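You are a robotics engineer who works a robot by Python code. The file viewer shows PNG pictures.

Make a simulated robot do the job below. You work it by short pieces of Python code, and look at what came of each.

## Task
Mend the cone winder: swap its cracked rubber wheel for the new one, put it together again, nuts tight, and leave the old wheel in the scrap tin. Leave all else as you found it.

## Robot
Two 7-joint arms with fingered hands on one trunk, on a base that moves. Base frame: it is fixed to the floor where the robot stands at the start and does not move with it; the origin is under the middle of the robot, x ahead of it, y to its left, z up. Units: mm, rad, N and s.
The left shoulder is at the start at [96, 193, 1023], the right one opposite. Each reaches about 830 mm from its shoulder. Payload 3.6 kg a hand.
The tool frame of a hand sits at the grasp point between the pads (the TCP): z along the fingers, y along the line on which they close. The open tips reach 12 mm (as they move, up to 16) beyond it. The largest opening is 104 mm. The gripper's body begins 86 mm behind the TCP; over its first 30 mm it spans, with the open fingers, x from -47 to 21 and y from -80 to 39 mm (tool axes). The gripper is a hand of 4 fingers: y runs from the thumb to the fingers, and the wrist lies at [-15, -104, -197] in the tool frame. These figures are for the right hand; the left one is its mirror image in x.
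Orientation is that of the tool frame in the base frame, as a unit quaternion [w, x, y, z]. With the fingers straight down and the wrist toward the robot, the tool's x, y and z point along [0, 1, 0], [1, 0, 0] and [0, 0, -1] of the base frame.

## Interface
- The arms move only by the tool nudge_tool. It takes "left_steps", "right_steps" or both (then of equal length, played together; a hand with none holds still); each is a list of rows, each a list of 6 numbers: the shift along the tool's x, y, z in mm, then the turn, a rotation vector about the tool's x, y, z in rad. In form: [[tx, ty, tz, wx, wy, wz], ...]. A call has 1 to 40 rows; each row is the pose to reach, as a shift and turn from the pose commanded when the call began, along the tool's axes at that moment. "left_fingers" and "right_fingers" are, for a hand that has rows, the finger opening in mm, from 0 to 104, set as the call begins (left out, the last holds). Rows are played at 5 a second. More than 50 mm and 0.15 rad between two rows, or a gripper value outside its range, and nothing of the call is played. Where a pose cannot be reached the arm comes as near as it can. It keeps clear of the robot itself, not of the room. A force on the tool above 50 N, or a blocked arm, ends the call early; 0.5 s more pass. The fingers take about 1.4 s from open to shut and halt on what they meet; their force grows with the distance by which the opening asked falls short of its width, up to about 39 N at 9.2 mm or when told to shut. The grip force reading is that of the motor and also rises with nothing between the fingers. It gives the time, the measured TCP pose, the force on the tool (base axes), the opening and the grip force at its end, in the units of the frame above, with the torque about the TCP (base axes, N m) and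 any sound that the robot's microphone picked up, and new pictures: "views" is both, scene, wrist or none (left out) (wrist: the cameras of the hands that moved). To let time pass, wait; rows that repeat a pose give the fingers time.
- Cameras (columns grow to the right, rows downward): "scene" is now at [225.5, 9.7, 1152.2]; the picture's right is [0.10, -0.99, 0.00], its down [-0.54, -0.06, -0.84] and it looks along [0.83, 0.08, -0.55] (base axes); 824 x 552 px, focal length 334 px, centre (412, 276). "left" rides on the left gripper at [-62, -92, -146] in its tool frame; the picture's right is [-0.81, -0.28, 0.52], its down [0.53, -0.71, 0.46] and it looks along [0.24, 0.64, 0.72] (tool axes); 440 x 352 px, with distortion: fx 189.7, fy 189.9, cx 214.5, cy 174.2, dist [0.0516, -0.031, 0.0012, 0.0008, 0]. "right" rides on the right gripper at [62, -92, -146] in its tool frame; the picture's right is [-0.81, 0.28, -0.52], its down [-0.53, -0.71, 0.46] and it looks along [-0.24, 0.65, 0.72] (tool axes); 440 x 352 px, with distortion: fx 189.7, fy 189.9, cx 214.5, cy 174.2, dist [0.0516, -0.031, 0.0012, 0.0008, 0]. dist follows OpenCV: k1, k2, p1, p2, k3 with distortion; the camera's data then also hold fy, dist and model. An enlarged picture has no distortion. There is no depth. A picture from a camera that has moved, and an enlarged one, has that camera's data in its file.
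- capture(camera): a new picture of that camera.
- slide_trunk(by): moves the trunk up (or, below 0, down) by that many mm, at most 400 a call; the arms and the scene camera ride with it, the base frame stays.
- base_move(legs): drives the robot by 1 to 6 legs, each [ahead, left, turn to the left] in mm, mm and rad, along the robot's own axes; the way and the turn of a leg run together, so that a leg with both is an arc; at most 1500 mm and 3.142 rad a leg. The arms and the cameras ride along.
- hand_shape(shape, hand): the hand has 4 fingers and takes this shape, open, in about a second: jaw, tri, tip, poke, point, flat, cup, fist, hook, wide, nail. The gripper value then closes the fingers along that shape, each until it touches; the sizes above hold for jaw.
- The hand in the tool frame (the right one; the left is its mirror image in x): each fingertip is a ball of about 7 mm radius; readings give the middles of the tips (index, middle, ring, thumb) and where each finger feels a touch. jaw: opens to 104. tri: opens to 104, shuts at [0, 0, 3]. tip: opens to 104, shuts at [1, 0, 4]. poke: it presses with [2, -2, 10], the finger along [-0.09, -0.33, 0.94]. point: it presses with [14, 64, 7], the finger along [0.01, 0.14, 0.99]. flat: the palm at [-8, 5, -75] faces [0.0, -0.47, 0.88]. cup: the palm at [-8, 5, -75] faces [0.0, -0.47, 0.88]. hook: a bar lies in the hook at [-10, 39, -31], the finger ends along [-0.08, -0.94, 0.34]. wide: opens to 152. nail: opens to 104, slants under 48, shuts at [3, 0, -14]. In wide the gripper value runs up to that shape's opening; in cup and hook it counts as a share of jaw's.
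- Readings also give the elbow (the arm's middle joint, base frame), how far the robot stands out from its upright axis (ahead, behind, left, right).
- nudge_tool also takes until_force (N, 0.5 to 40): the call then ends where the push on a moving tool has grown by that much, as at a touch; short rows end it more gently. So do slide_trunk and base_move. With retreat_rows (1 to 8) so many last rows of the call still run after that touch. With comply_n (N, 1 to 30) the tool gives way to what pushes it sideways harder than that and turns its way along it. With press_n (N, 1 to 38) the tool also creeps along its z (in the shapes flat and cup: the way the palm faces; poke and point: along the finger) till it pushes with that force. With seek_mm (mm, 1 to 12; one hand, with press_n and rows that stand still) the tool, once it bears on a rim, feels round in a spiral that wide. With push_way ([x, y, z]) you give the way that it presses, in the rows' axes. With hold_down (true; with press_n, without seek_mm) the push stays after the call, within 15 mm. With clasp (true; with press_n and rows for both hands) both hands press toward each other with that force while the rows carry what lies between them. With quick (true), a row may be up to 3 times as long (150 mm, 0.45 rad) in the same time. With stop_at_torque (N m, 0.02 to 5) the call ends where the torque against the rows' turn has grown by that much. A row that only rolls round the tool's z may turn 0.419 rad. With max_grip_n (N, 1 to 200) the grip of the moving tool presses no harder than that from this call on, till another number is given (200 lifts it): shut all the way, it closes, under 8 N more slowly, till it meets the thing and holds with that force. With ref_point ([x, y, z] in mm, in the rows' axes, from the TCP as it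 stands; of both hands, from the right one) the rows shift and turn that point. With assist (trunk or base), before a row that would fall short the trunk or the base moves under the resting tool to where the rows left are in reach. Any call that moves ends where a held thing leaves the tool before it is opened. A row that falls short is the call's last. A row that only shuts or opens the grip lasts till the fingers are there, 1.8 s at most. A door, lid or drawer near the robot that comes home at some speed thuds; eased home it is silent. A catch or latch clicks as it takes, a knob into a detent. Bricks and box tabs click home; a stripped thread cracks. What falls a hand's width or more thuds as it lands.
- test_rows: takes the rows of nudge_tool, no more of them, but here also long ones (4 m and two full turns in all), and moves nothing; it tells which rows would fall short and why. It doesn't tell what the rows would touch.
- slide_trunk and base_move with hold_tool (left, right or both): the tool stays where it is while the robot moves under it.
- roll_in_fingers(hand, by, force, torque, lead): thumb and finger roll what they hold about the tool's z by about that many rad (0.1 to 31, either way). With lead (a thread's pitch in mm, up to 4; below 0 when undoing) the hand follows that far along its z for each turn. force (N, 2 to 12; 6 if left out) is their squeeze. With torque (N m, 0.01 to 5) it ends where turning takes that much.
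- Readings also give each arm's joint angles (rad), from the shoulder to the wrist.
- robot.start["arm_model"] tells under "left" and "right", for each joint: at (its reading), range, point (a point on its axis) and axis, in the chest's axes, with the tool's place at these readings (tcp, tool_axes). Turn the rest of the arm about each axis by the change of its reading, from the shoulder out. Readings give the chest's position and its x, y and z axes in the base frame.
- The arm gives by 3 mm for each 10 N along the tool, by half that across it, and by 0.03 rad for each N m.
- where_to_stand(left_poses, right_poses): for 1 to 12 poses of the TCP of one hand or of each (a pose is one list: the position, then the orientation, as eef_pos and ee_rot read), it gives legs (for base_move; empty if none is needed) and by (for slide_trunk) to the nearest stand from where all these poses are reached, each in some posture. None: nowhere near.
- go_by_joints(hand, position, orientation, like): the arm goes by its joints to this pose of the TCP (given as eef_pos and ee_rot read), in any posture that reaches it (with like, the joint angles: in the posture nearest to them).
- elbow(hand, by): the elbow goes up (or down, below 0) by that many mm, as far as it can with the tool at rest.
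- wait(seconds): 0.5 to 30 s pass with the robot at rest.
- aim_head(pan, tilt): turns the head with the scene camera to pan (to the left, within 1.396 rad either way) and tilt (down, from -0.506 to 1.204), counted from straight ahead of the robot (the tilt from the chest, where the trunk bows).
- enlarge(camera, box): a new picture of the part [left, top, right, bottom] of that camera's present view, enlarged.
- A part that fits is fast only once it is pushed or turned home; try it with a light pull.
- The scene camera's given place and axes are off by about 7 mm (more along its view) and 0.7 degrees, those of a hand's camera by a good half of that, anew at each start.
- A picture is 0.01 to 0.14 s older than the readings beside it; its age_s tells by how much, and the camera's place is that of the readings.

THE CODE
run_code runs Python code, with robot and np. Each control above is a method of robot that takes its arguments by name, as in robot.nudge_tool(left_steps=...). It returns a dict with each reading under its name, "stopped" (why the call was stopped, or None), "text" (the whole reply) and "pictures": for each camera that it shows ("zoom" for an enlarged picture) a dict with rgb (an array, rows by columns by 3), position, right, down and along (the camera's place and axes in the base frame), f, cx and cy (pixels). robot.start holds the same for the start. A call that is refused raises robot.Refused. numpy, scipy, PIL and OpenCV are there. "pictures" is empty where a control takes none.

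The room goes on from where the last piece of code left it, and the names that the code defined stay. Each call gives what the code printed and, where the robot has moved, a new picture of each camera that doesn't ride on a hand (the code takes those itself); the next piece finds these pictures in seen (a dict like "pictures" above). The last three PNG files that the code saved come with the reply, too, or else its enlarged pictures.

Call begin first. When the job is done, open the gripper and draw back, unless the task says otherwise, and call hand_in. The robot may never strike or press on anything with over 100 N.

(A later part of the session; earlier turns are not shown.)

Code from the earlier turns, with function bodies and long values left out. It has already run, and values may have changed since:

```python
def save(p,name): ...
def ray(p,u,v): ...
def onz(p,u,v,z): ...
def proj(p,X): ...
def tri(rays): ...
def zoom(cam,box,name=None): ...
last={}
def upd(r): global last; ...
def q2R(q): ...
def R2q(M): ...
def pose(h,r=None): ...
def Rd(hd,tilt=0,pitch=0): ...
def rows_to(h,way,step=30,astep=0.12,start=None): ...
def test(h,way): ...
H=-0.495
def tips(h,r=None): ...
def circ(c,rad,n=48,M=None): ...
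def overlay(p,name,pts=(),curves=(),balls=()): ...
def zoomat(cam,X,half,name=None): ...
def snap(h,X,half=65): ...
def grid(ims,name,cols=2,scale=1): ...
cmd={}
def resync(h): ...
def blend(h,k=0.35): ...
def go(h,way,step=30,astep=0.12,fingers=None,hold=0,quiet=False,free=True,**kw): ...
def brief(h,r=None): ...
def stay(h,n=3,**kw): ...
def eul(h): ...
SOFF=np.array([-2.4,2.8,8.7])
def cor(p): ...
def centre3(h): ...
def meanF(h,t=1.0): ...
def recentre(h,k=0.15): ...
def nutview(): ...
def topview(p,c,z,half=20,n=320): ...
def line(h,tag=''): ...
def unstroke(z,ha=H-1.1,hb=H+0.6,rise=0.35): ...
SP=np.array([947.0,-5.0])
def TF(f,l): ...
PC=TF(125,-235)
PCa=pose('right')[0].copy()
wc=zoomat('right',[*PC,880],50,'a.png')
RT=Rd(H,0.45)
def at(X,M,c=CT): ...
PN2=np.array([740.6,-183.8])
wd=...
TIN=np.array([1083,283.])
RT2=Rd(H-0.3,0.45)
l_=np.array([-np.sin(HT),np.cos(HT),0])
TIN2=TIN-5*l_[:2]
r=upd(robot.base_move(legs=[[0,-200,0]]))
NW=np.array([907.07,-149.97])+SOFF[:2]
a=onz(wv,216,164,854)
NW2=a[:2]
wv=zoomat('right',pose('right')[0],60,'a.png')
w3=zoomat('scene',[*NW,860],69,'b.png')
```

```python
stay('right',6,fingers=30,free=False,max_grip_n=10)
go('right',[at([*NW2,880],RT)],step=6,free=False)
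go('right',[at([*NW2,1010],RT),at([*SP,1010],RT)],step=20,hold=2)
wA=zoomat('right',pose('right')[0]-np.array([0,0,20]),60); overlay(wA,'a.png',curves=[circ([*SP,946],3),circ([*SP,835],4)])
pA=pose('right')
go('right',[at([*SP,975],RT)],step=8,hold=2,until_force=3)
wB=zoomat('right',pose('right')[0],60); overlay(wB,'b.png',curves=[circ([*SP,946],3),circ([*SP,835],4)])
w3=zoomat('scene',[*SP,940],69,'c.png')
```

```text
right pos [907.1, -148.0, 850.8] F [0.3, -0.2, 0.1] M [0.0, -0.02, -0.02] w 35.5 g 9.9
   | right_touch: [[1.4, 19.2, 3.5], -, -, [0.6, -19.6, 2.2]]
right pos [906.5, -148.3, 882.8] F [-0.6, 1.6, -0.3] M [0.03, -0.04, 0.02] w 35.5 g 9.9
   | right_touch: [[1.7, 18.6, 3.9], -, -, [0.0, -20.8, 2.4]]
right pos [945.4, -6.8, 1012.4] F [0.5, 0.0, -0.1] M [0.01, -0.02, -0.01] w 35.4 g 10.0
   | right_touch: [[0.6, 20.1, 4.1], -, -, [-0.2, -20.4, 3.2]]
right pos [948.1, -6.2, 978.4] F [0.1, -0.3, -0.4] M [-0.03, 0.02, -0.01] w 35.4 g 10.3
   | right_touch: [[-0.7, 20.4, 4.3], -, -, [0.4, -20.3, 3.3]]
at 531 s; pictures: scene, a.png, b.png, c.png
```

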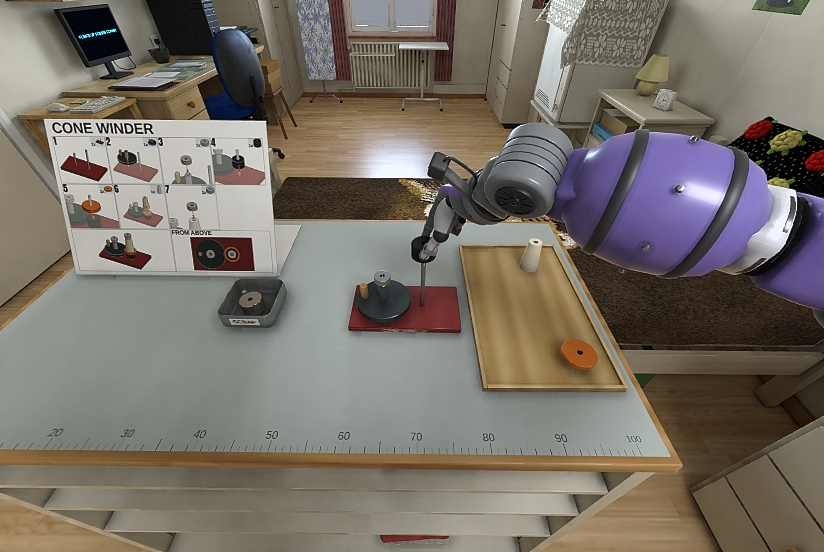

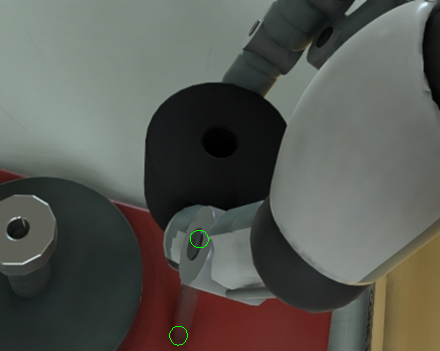

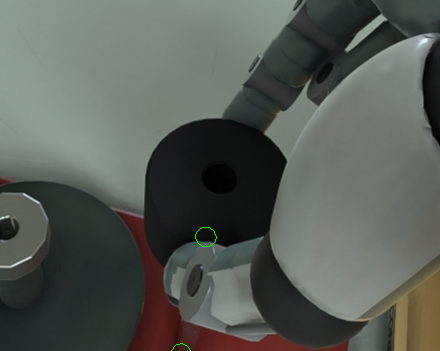

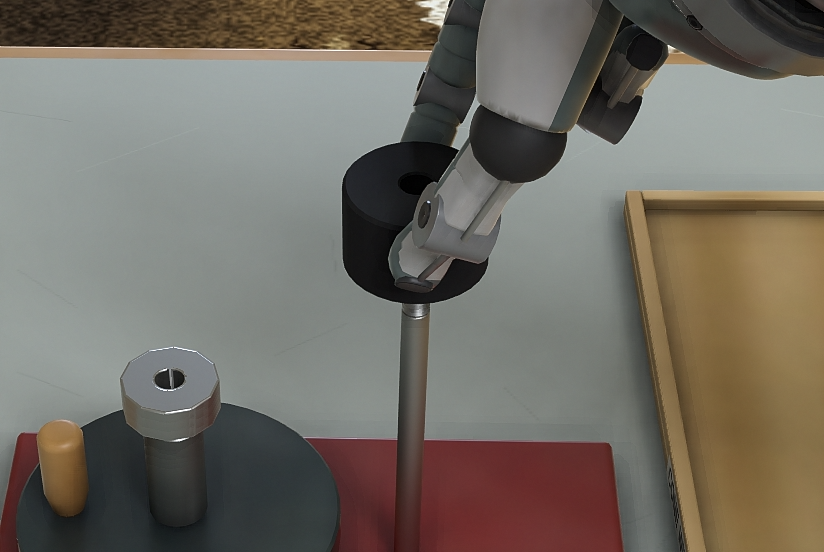

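```python
go('right',[at([*SP,950],RT)],step=1.5,until_force=2.5,free=False)
wB=zoomat('right',pose('right')[0],60,'b.png')
w3=zoomat('scene',[*SP,940],69,'c.png')
```

```text
right pos [946.9, -7.0, 952.3] F [0.3, 0.3, -0.6] M [0.0, 0.04, 0.0] w 35.4 g 9.8
   | right_touch: [[-0.5, 20.4, 4.0], -, -, [0.3, -19.2, 3.0]]
at 535 s; pictures: scene, b.png, c.png
```

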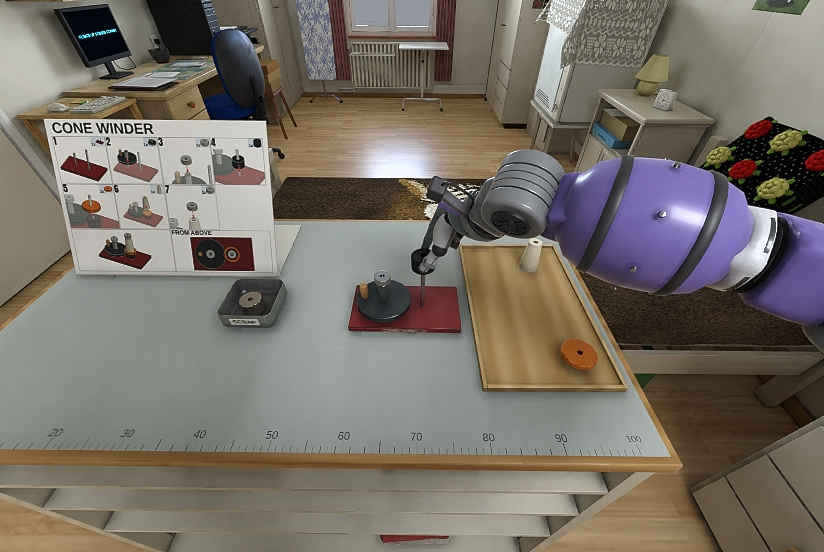

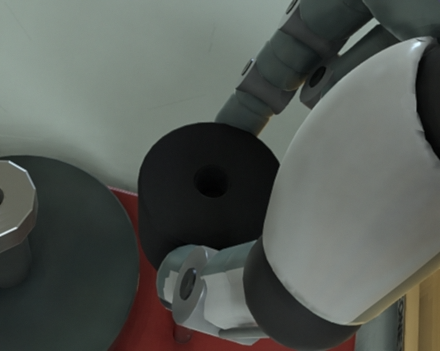

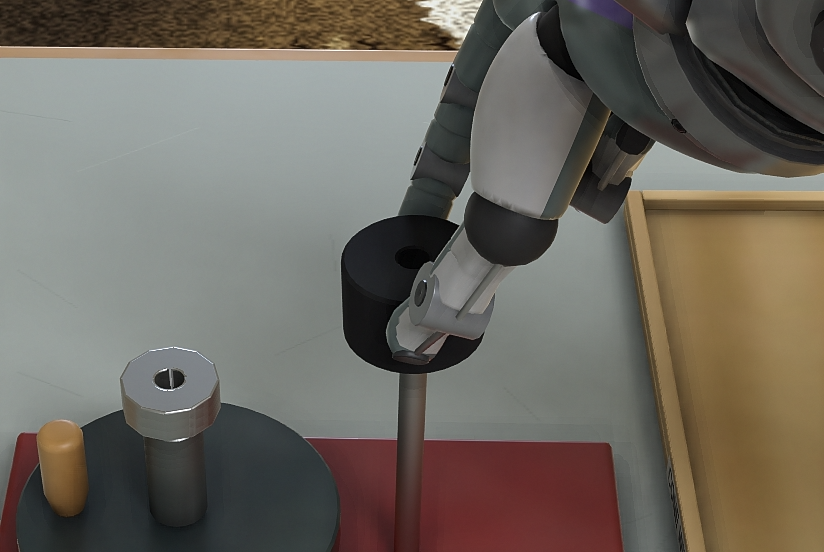

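```python
go('right',[at([*SP,885],RT)],step=4,until_force=3,free=False)
if not last['stopped']:
    go('right',[at([*SP,848],RT)],step=1.5,until_force=2.5,free=False)
print(tips('right'))
wB=zoomat('right',pose('right')[0],60,'b.png')
w3=zoomat('scene',[*SP,890],69,'c.png')
```

```text
right pos [944.8, -7.5, 887.9] F [0.2, 0.3, -0.8] M [-0.01, 0.0, -0.01] w 35.4 g 10.0
   | right_touch: [[-0.3, 19.9, 4.3], -, -, [0.5, -20.5, 2.1]]
right pos [944.8, -8.5, 881.9] F [0.9, -0.9, -2.0] M [-0.03, -0.01, -0.03] w 35.4 g 10.2
   | right_touch: [[-0.3, 20.3, 4.0], -, -, [0.1, -18.3, 2.2]]
   | stopped in row 6 (right hand): the force on the tool changed by as much as was asked; the commanded pose now lies on the row's line, as far along as the tool got
[[966.503 -18.406 878.588]
 [926.998 -36.293 929.739]
 [915.922 -51.097 929.888]
 [922.545   4.16  879.368]]
at 540 s; pictures: scene, b.png, c.png
```

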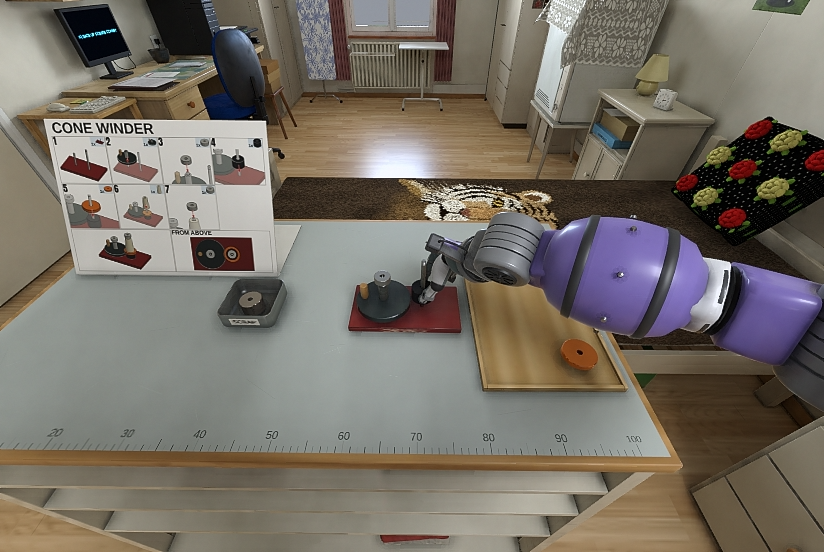

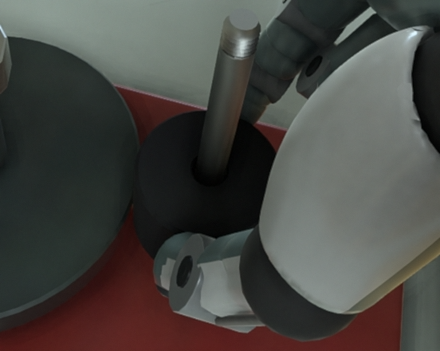

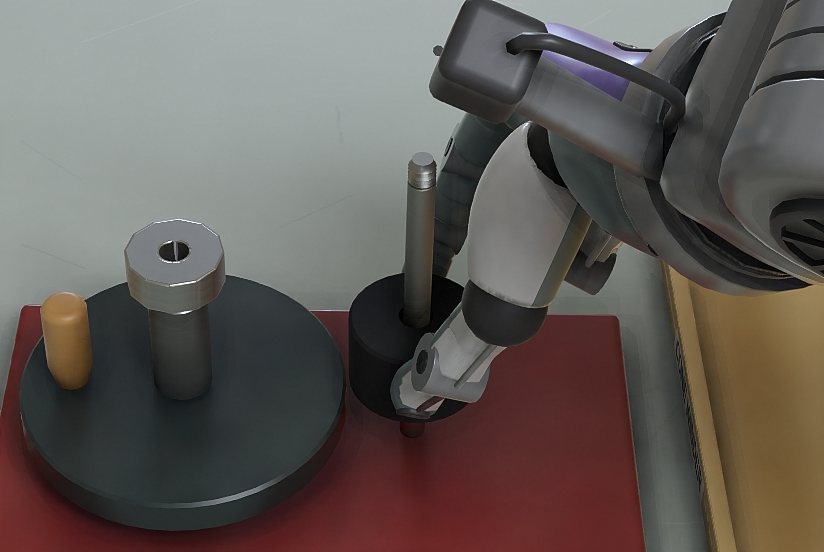

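```python
for zt in (872,864,857):
    go('right',[at([*SP,zt],RT)],step=1.5,until_force=6,free=False,hold=1)
    if last['stopped']: break
wB=zoomat('right',pose('right')[0],60,'b.png')
w3=zoomat('scene',[*SP,890],69,'c.png')
```

```text
right pos [947.7, -6.3, 876.7] F [-0.6, -3.4, 2.1] M [-0.02, 0.03, 0.01] w 35.4 g 9.8
   | right_touch: [[0.6, 19.4, 4.4], -, -, [-2.5, -19.2, 1.9]]
right pos [948.3, -6.3, 869.1] F [-2.3, -5.0, 3.2] M [0.01, 0.04, -0.03] w 34.5 g 10.2
   | right_touch: [[-0.3, 20.3, 4.0], -, -, [-2.0, -18.9, 1.9]]
right pos [946.7, -6.3, 861.8] F [-0.6, -4.6, 2.7] M [0.0, 0.0, 0.02] w 33.7 g 9.5
   | right_touch: [[0.1, 20.0, 4.3], -, -, [-0.4, -19.0, 2.7]]
at 545 s; pictures: scene, b.png, c.png
```

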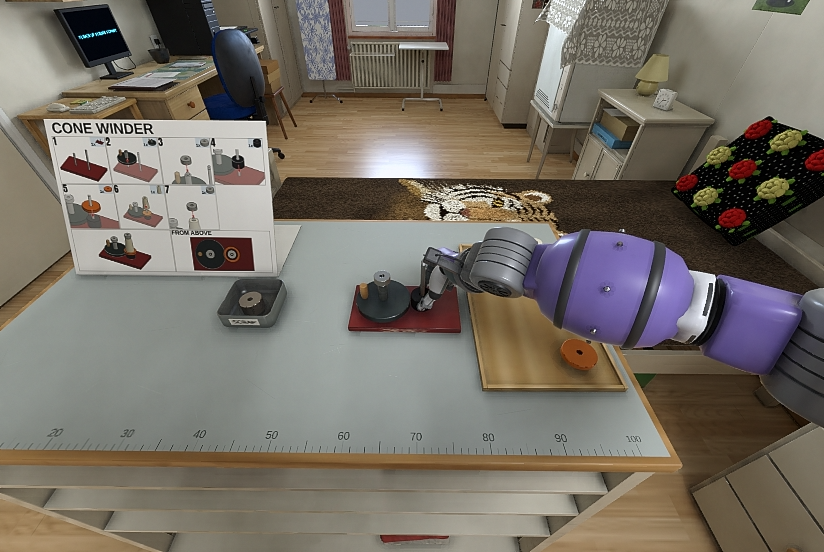

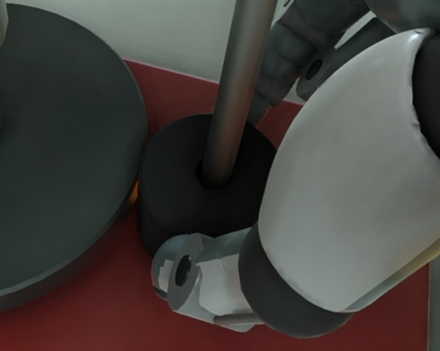

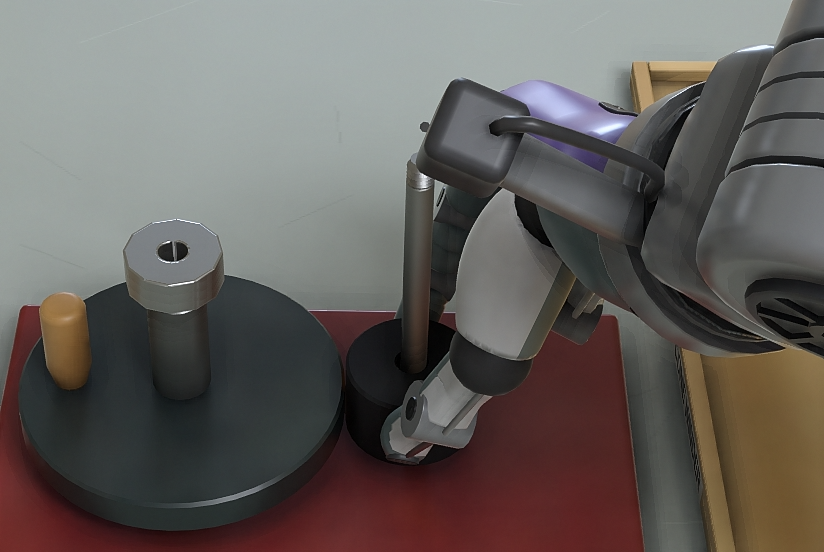

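```python
SPw=SP+np.array([-0.3,-1.6])
go('right',[at([*SPw,857],RT)],hold=2,free=False)
go('right',[at([*SPw,848],RT)],step=1,until_force=4,free=False)
print(tips('right'))
stay('right',4,fingers=60,free=False)
pc,Mc=cmd['right']
go('right',[(pc+np.array([0,0,60]),None)],step=8,until_force=4)
go('right',[at([*SP,1000],RT)],step=15,hold=2)
wB=zoomat('right',[*SP,890],60,'b.png')
w3=zoomat('scene',[*SP,890],69,'c.png')
```

```text
right pos [946.1, -5.6, 861.6] F [-0.6, -3.1, 1.8] M [-0.01, 0.01, 0.0] w 33.6 g 9.8
   | right_touch: [[0.0, 19.6, 4.1], -, -, [-0.8, -19.2, 3.6]]
right pos [946.6, -6.4, 856.6] F [0.3, -1.5, 2.1] M [0.0, 0.0, 0.02] w 35.1 g 8.9
   | right_touch: [[1.3, 19.8, 4.1], -, -, [-1.4, -19.9, 2.6]]
   | stopped in row 8 (right hand): the force on the tool changed by as much as was asked; the commanded pose now lies on the row's line, as far along as the tool got
[[969.283 -16.387 852.702]
 [928.798 -34.193 904.439]
 [918.829 -48.843 903.909]
 [924.652   7.457 853.426]]
right pos [946.7, -6.0, 856.2] F [-1.1, 0.5, -0.7] M [0.01, -0.03, -0.02] w 59.5 g 0.0
right pos [947.2, -5.5, 916.9] F [-0.4, -0.2, -0.5] M [-0.03, 0.03, 0.01] w 59.5 g 0.1
right pos [946.4, -4.5, 1001.7] F [0.1, 0.7, 0.3] M [0.01, -0.01, -0.02] w 59.5 g 0.2
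at 554 s; pictures: scene, b.png, c.png
```

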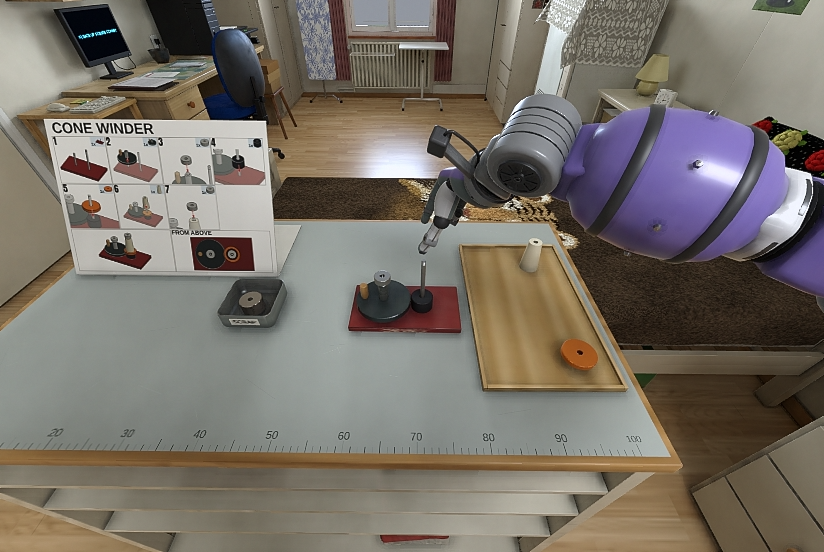

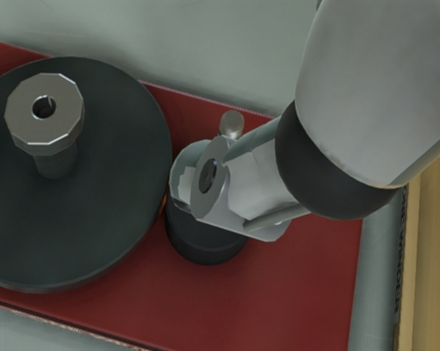

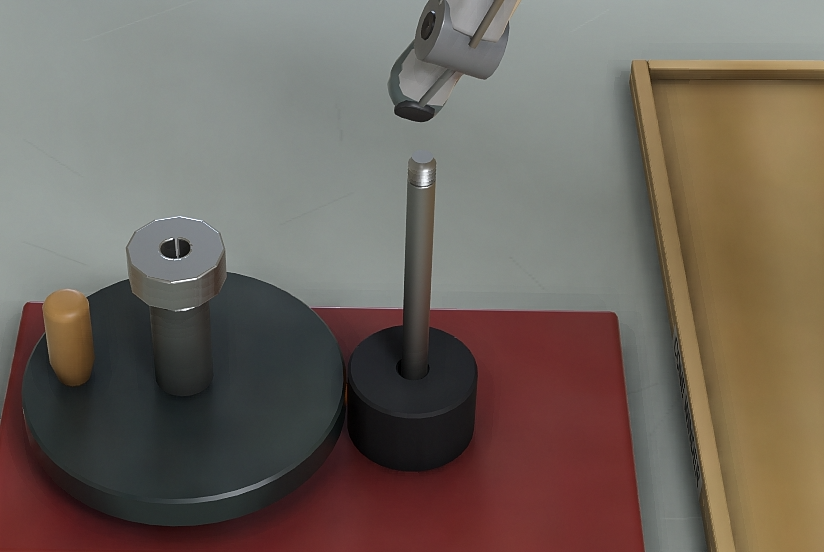

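```python
go('right',[at([*PN2,990],RT),at([*PN2,890],RT)],step=25,hold=2,fingers=74)
wd2=zoomat('right',[*PN2,850],60,'a.png')
print(onz(wd,216,177,849.5))
go('right',[at([*PN2,845],RT)],step=4,hold=2,until_force=3)
wd3=zoomat('right',pose('right')[0],60,'b.png')
w3=zoomat('scene',[*PN2,850],69,'c.png')
print(tips('right'))
```

```text
right pos [739.9, -185.8, 895.3] F [0.0, 0.7, -0.3] M [-0.01, 0.03, 0.0] w 71.3 g 0.1
[ 740.905 -183.253  849.5  ]
right pos [741.0, -186.1, 848.3] F [0.4, -0.7, -0.5] M [0.0, 0.02, 0.0] w 71.3 g 0.1
[[ 780.459 -204.73   844.797]
 [ 723.903 -209.651  887.575]
 [ 713.221 -224.203  886.147]
 [ 702.113 -164.003  846.087]]
at 561 s; pictures: scene, a.png, b.png, c.png
```

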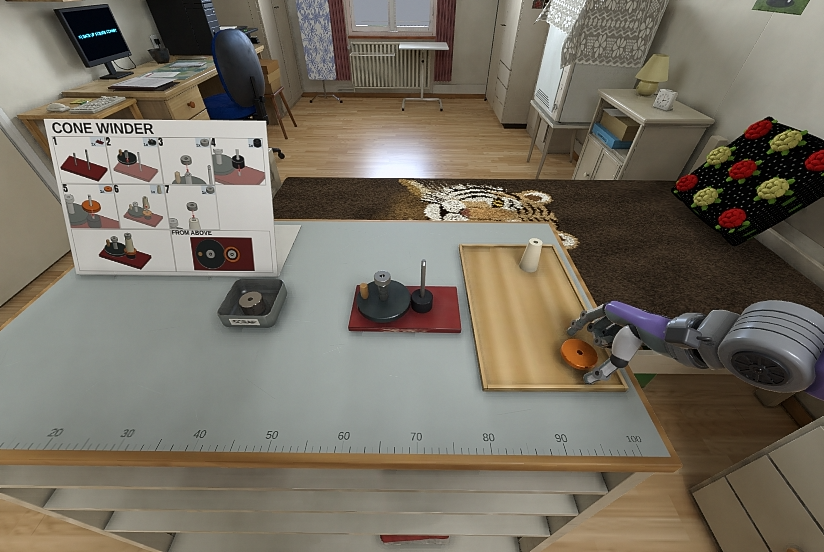

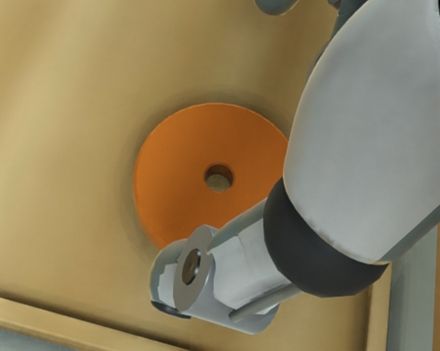

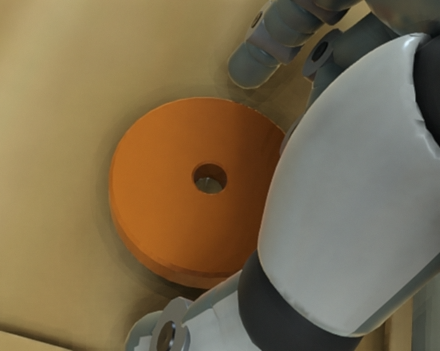

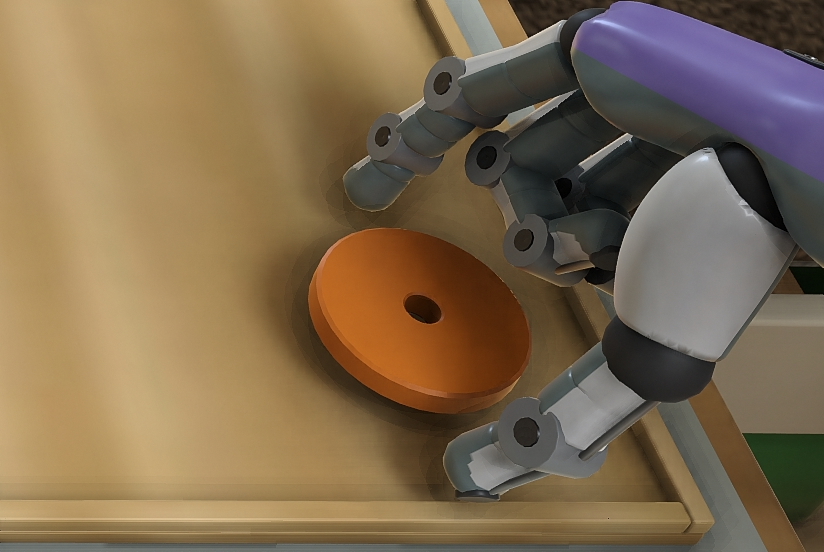

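```python
go('right',[at([PN2[0]-0.6,PN2[1]+0.6,844.3],RT)],hold=1,free=False)
stay('right',6,fingers=46,free=False,max_grip_n=10)
pc,Mc=cmd['right']
go('right',[(pc+np.array([0,0,30]),None)],step=6,free=False)
wd3=zoomat('right',pose('right')[0],60,'a.png')
go('right',[at([*PN2,990],RT),at([*SP,990],RT)],step=20,hold=2)
go('right',[at([*SP,957],RT)],step=5,hold=2,until_force=3)
wB=zoomat('right',pose('right')[0],60,'b.png')
w3=zoomat('scene',[*SP,940],69,'c.png')
```

```text
right pos [740.3, -184.1, 847.5] F [0.3, -0.3, -0.3] M [-0.04, 0.01, 0.0] w 71.3 g 0.0
right pos [740.4, -184.0, 847.6] F [0.6, -0.4, -0.6] M [-0.01, -0.01, -0.02] w 47.6 g 8.1
   | right_touch: [[0.0, 25.1, 3.6], -, -, [-0.9, -28.1, 2.2]]
right pos [740.5, -183.6, 877.9] F [0.5, 1.4, -0.9] M [-0.01, 0.0, -0.02] w 47.4 g 6.5
   | right_touch: [[1.2, 25.3, 3.3], -, -, [0.6, -27.9, 2.9]]
right pos [945.7, -7.9, 991.9] F [0.8, 0.3, 0.0] M [-0.03, -0.04, 0.01] w 47.2 g 5.9
   | right_touch: [[0.6, 25.5, 3.8], -, -, [-0.8, -27.3, 2.8]]
right pos [947.5, -6.2, 961.4] F [0.4, -0.6, 0.3] M [0.02, 0.02, 0.01] w 47.5 g 6.3
   | right_touch: [[1.5, 25.1, 4.1], -, -, [-0.4, -27.3, 3.2]]
at 572 s; pictures: scene, a.png, b.png, c.png
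```

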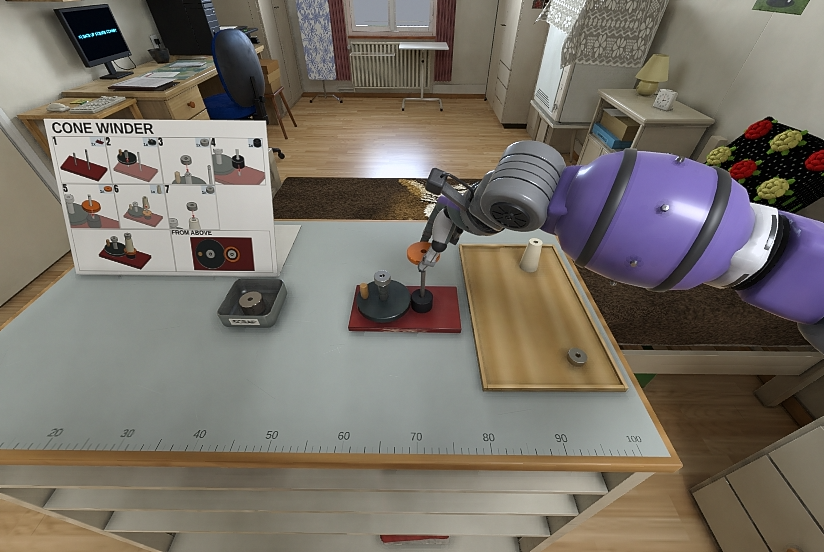

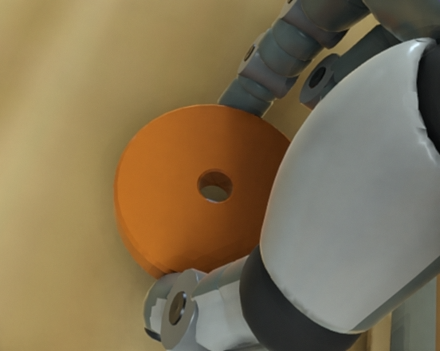

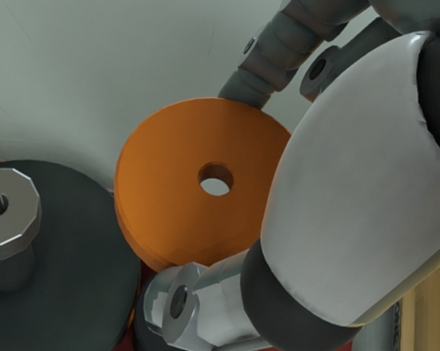

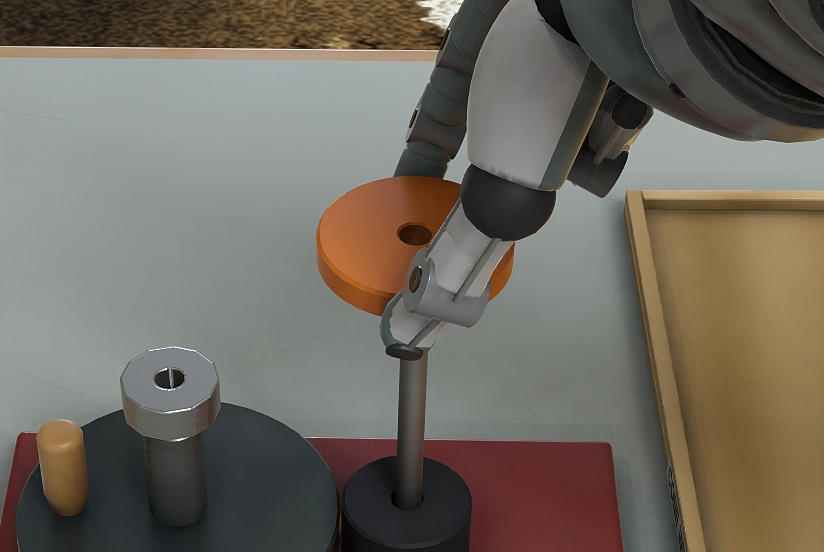

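```python
go('right',[at([*SP,938],RT)],step=1.2,until_force=2.5,free=False)
wB=zoomat('right',pose('right')[0],60,'b.png')
w3=zoomat('scene',[*SP,940],69,'c.png')
```

```text
right pos [947.3, -5.9, 941.6] F [-0.1, -0.2, 0.2] M [0.02, 0.01, 0.0] w 47.4 g 5.2
   | right_touch: [[-0.6, 25.8, 3.3], -, -, [-0.4, -26.4, 3.3]]
at 576 s; pictures: scene, b.png, c.png
```

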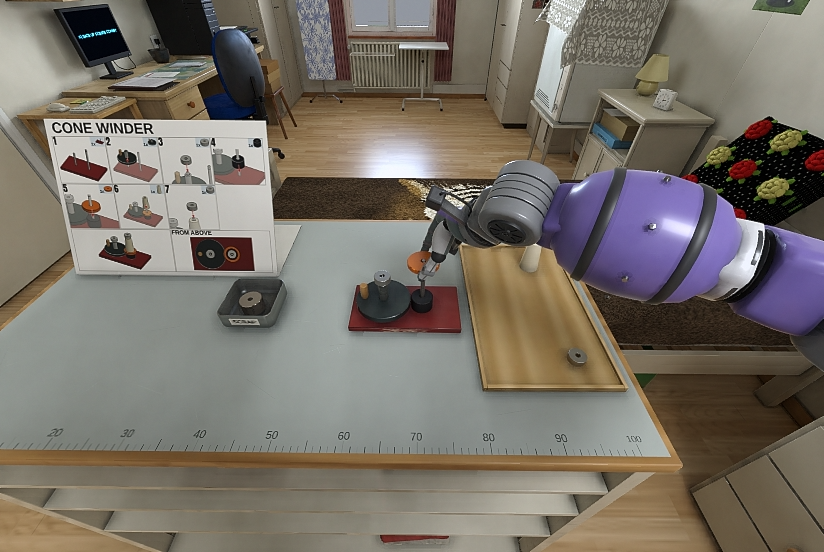

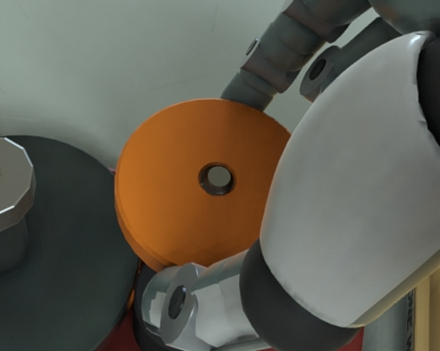

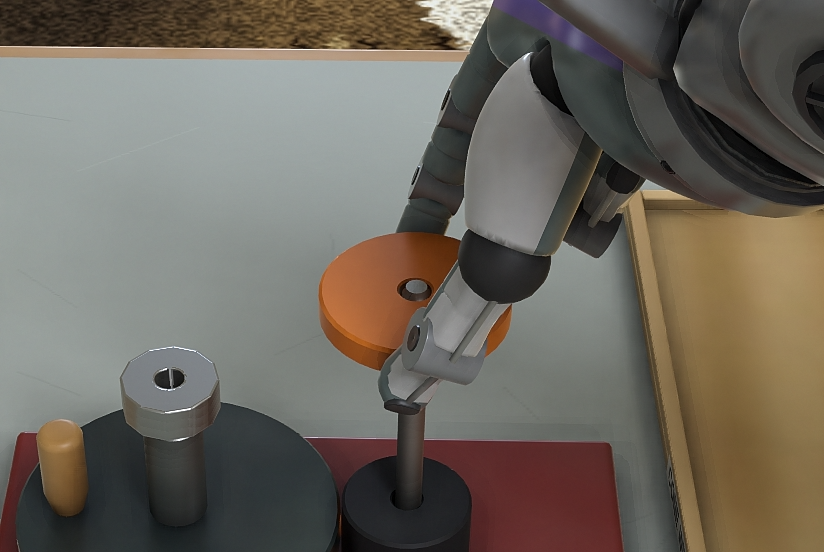

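```python
go('right',[at([*SP,875],RT)],step=3,until_force=4,free=False)
if not last['stopped']:
    go('right',[at([*SP,858],RT)],step=1.2,until_force=2.5,free=False)
print(tips('right'))
if last['right_eef_pos'][2]<871:
    stay('right',4,fingers=72,free=False)
    pc,Mc=cmd['right']
    go('right',[(pc+np.array([0,0,60]),None)],step=8,until_force=4)
    go('right',[at([*SP,1000],RT)],step=15,hold=2)
w3=zoomat('scene',[*SP,890],69,'c.png')
```

```text
right pos [947.6, -7.4, 876.4] F [0.7, -0.5, 0.1] M [-0.06, 0.0, -0.04] w 47.3 g 4.9
   | right_touch: [[-0.7, 24.7, 4.0], -, -, [-1.1, -27.2, 3.4]]
right pos [947.1, -7.0, 866.3] F [0.0, -0.5, 1.9] M [0.02, -0.04, -0.02] w 47.0 g 6.9
   | right_touch: [[-0.6, 24.7, 4.2], -, -, [-0.6, -26.8, 2.8]]
   | stopped in row 13 (right hand): the force on the tool changed by as much as was asked; the commanded pose now lies on the row's line, as far along as the tool got
[[973.804 -20.065 862.486]
 [929.495 -34.517 914.857]
 [918.698 -50.589 914.755]
 [918.734  10.121 863.01 ]]
right pos [947.1, -6.8, 865.9] F [0.0, 0.1, -0.3] M [-0.03, 0.03, 0.04] w 72.7 g 0.0
right pos [947.0, -6.3, 926.9] F [0.2, 0.5, -1.1] M [0.04, -0.02, 0.01] w 72.7 g 0.1
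right pos [945.3, -5.3, 1003.7] F [-0.1, 0.3, 0.1] M [-0.02, -0.01, -0.01] w 72.7 g 0.1
at 590 s; pictures: scene, c.png
```

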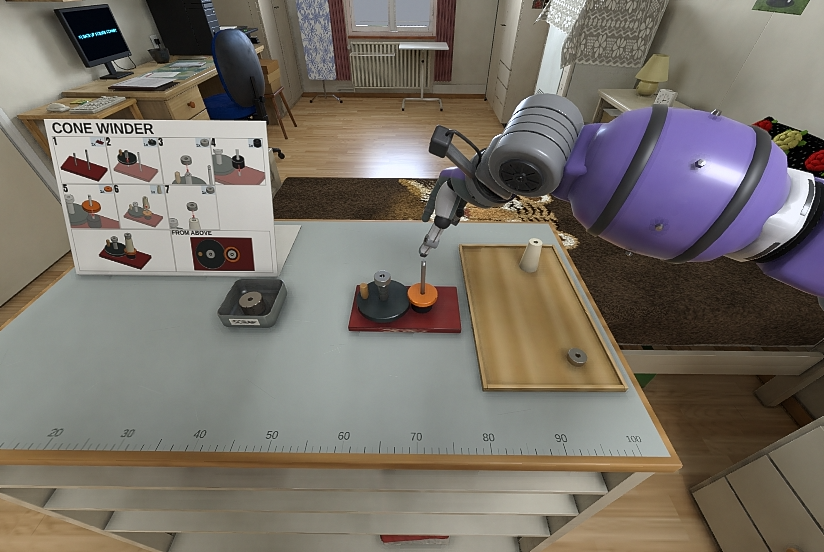

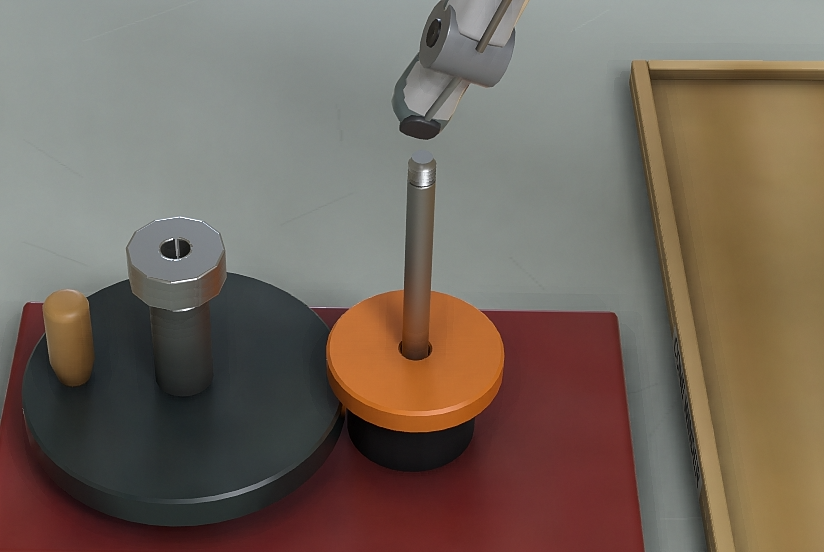

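```python
go('right',[([*PC,1010],Rd(H))],step=25,hold=1)
upd(robot.hand_shape(shape='tri',hand='right'))
go('right',[([*PCa[:2],950],Rd(H))],step=15,hold=3,fingers=48,max_grip_n=200)
wc2=zoomat('right',[*PC,880],50,'a.png')
print(onz(wc,243,161,894))
go('right',[([*PCa[:2],878],Rd(H))],step=6,hold=2,until_force=3)
w1=zoomat('right',[*PC,870],60,'b.png')
```

```text
right pos [963.2, -263.8, 1009.8] F [-0.4, -0.8, 0.3] M [0.01, -0.03, 0.02] w 72.7 g 0.0
right pos [961.6, -267.0, 950.7] F [-0.5, 0.3, 0.0] M [-0.02, 0.0, -0.01] w 44.8 g 0.1
[ 962.376 -265.775  894.   ]
right pos [960.6, -263.9, 877.7] F [0.8, 0.8, 0.2] M [0.05, 0.05, -0.01] w 47.3 g 0.1
at 599 s; pictures: scene, a.png, b.png
```

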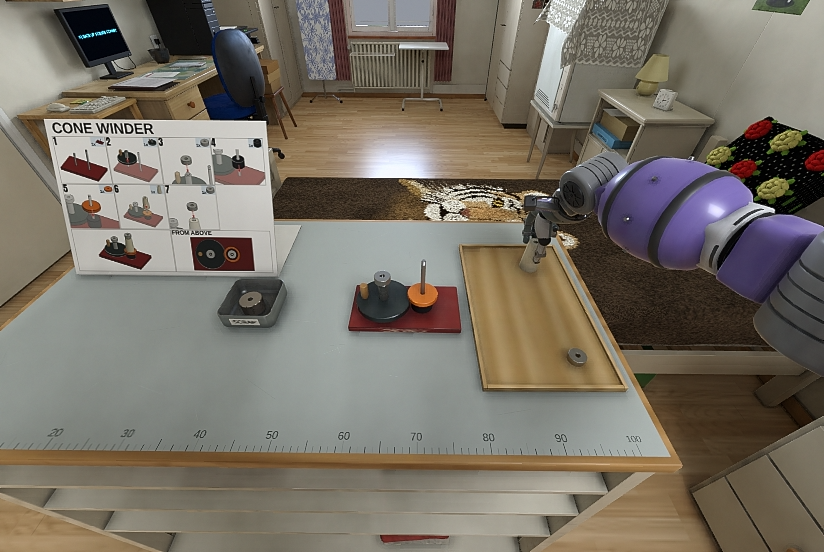

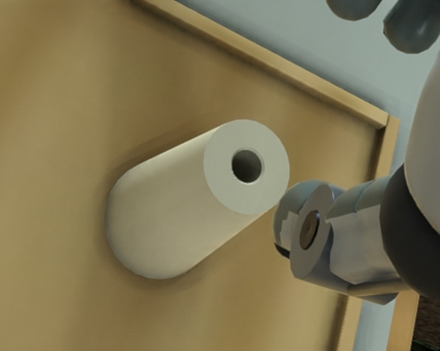

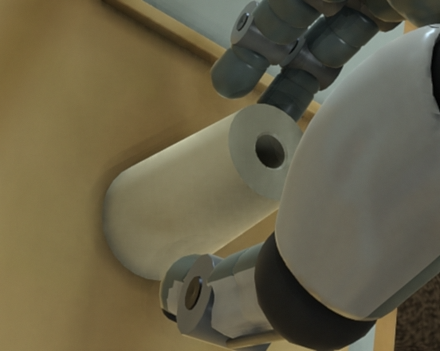

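```python
go('right',[([PCa[0]+0.8,PCa[1]-0.8,878],Rd(H))],hold=2,free=False)
stay('right',6,fingers=21,free=False)
pc,Mc=cmd['right']
go('right',[(pc+np.array([0,0,30]),None)],step=6,free=False)
go('right',[([*PC,1025],Rd(H)),([*SP,1020],Rd(H))],step=20,hold=2)
wB=zoomat('right',[*SP,970],70,'b.png')
go('right',[([*SP,1002],Rd(H))],step=5,hold=2,until_force=3)
w3=zoomat('scene',[*SP,940],69,'c.png')
wB2=zoomat('right',[*SP,960],50,'a.png')
```

```text
right pos [963.1, -265.6, 877.7] F [-0.3, 0.2, 1.0] M [-0.04, -0.01, -0.04] w 47.3 g 0.1
right pos [963.1, -265.7, 877.9] F [-0.2, 1.1, -0.2] M [0.01, 0.0, -0.02] w 24.9 g 9.2
   | right_touch: [[5.5, 11.5, 4.3], [-5.8, 12.9, 3.7], -, [-0.7, -14.7, 3.3]]
right pos [964.2, -266.2, 907.9] F [0.2, -1.2, 0.5] M [-0.01, -0.01, 0.0] w 22.0 g 4.1
   | right_touch: [[4.6, 13.0, 3.8], [-5.0, 13.2, 5.8], -, [0.2, -13.5, 2.8]]
right pos [948.0, -5.5, 1021.6] F [-0.4, 0.3, -0.3] M [0.02, 0.0, -0.01] w 22.7 g 4.2
   | right_touch: [[6.3, 13.0, 4.5], [-4.8, 13.1, 4.1], -, [1.0, -13.9, 2.8]]
right pos [947.8, -6.7, 1002.5] F [0.4, 0.0, -0.2] M [0.0, 0.01, -0.01] w 22.7 g 4.8
   | right_touch: [[5.9, 12.1, 4.2], [-4.9, 12.9, 4.6], -, [0.9, -14.1, 2.6]]
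at 610 s; pictures: scene, b.png, c.png, a.png
```

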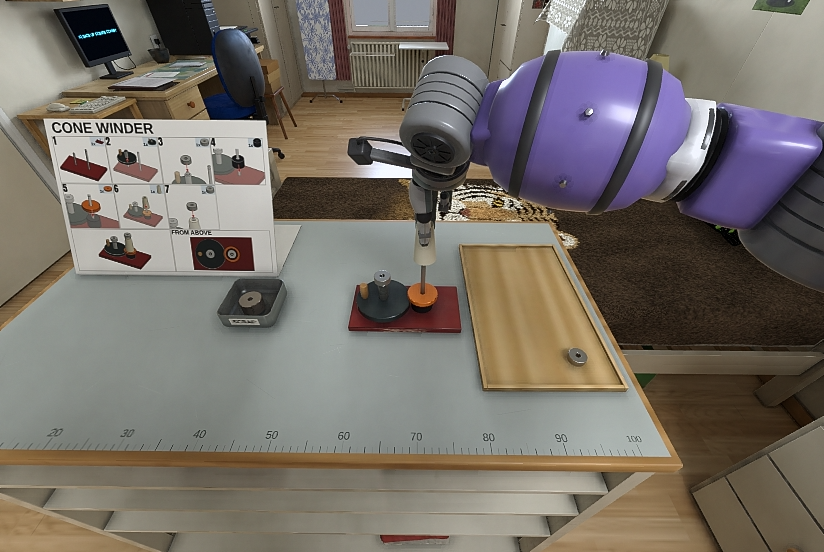

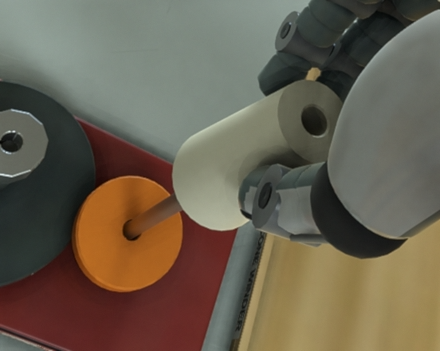

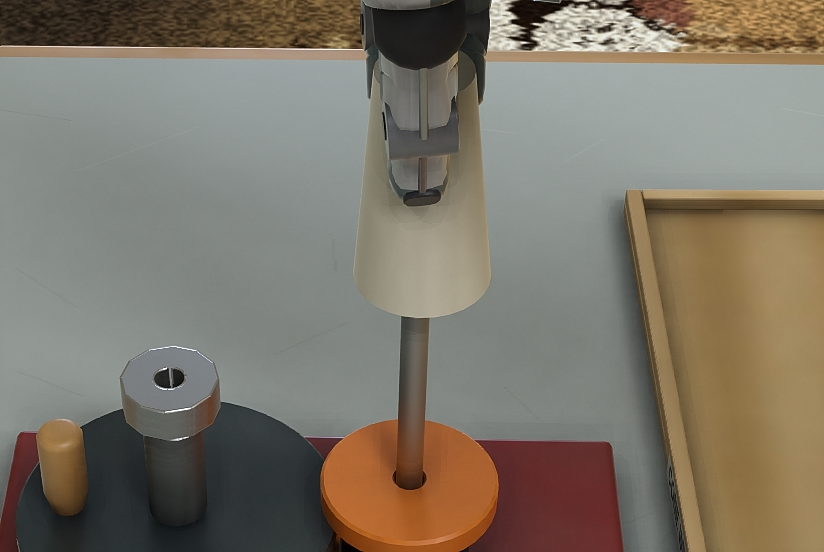

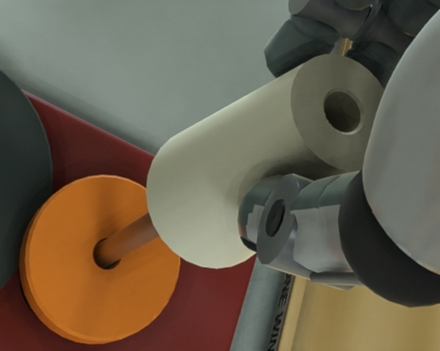

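```python
SPc=SP+1.2*l_[:2]
go('right',[([*SPc,1002],Rd(H))],hold=2,free=False)
go('right',[([*SPc,978],Rd(H))],step=1.2,until_force=2.2,free=False)
w3=zoomat('scene',[*SP,940],69,'c.png')
wB2=zoomat('right',[*SP,950],50,'a.png')
```

```text
right pos [948.8, -5.3, 1002.6] F [-0.4, 0.2, -0.1] M [0.0, 0.05, 0.04] w 20.9 g 4.2
   | right_touch: [[6.2, 12.6, 4.3], [-5.2, 13.6, 4.4], -, [1.1, -13.9, 4.0]]
right pos [948.0, -2.7, 996.2] F [-0.4, -0.5, 0.8] M [0.02, 0.02, -0.01] w 20.9 g 7.3
   | right_touch: [[5.9, 12.8, 3.6], [-6.0, 11.9, 3.3], -, [-0.2, -14.5, 2.8]]
   | stopped in row 7 (right hand): the force on the tool changed by as much as was asked; the commanded pose now lies on the row's line, as far along as the tool got
at 613 s; pictures: scene, c.png, a.png
```

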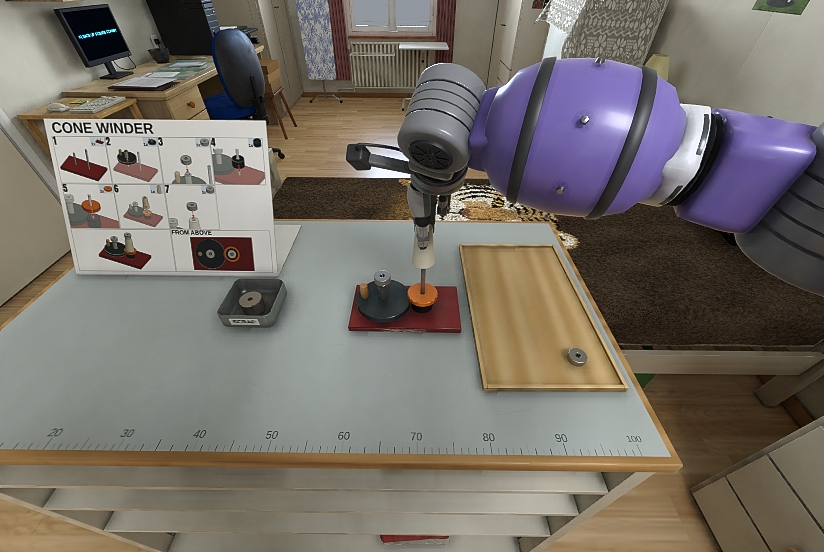

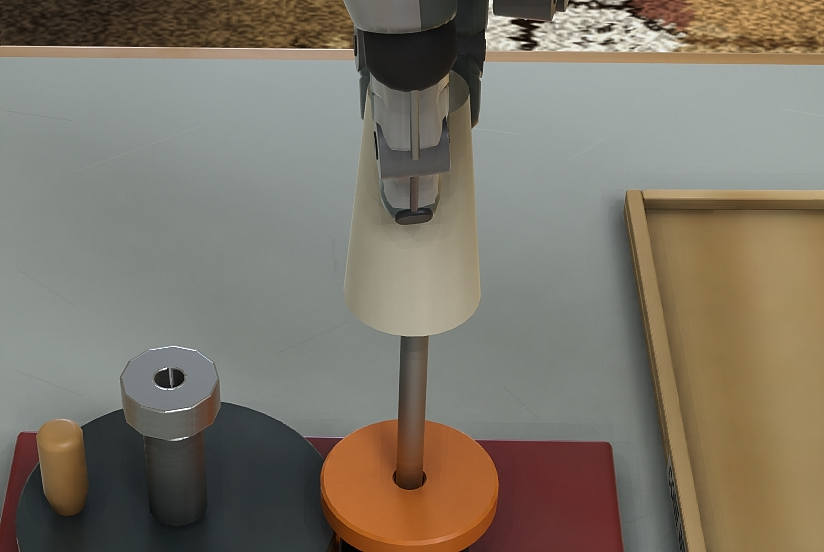

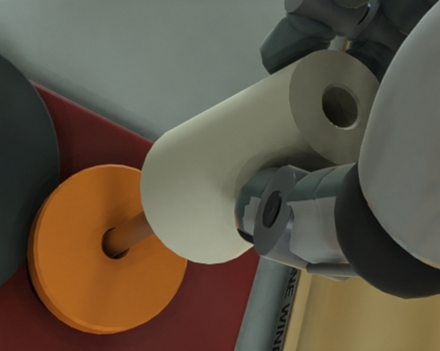

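```python
from scipy.optimize import least_squares
def fitcirc(p,uvs,z,r=None):
    P=np.array([onz(p,u,v,z)[:2] for u,v in uvs]); c0=P.mean(0)
    f=(lambda x:np.linalg.norm(P-x[:2],axis=1)-(r if r else x[2]))
    s=least_squares(f,[*c0,15.]); return s.x,np.abs(s.fun).max()
print('cone foot',fitcirc(wB2,[(140,185),(147,153),(150,228),(170,252),(205,265),(235,259)],945))
print('disc',fitcirc(wB2,[(33,240),(50,190),(105,164),(45,290),(105,330),(160,312),(185,275)],867), onz(wB2,117,243,867))
q=cor(w3)
print('scene: cone foot',fitcirc(q,[(344,292),(352,314),(375,330),(412,336),(450,330),(473,314),(481,293)],945),onz(q,415,287,945))
```

```text
cone foot (array([944.568,  -3.57 ,  18.516]), np.float64(0.20774690048591182))
disc (array([947.021,  -7.346,  26.848]), np.float64(0.7592837834942578)) [946.798  -8.098 867.   ]
scene: cone foot (array([942.448,  -1.163,  19.324]), np.float64(0.3410187000154252)) [943.671  -2.713 945.   ]
at 613 s; pictures: none, as the robot has not moved
```

```python
pc,Mc=cmd['right']
t=pc+np.array([1.4,-2.2,0])
go('right',[(pc+np.array([0,0,4]),None),(t+np.array([0,0,4]),None)],hold=2,free=False)
go('right',[([t[0],t[1],978],None)],step=1.2,until_force=2.5,free=False)
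w3=zoomat('scene',[*SP,940],69,'c.png')
wB2=zoomat('right',[*SP,950],50,'a.png')
```

```text
right pos [947.7, -4.5, 1000.1] F [-1.1, -0.3, -0.3] M [-0.01, 0.02, -0.01] w 22.0 g 5.6
   | right_touch: [[6.2, 11.5, 4.0], [-6.4, 13.2, 3.9], -, [0.4, -14.5, 2.1]]
right pos [949.0, -6.0, 988.2] F [0.2, -0.3, 0.2] M [0.0, 0.0, 0.0] w 21.2 g 4.2
   | right_touch: [[6.0, 11.5, 3.3], [-6.5, 12.6, 4.0], -, [-0.1, -13.7, 3.9]]
   | stopped in row 13 (right hand): the force on the tool changed by as much as was asked; the commanded pose now lies on the row's line, as far along as the tool got
at 617 s; pictures: scene, c.png, a.png
```

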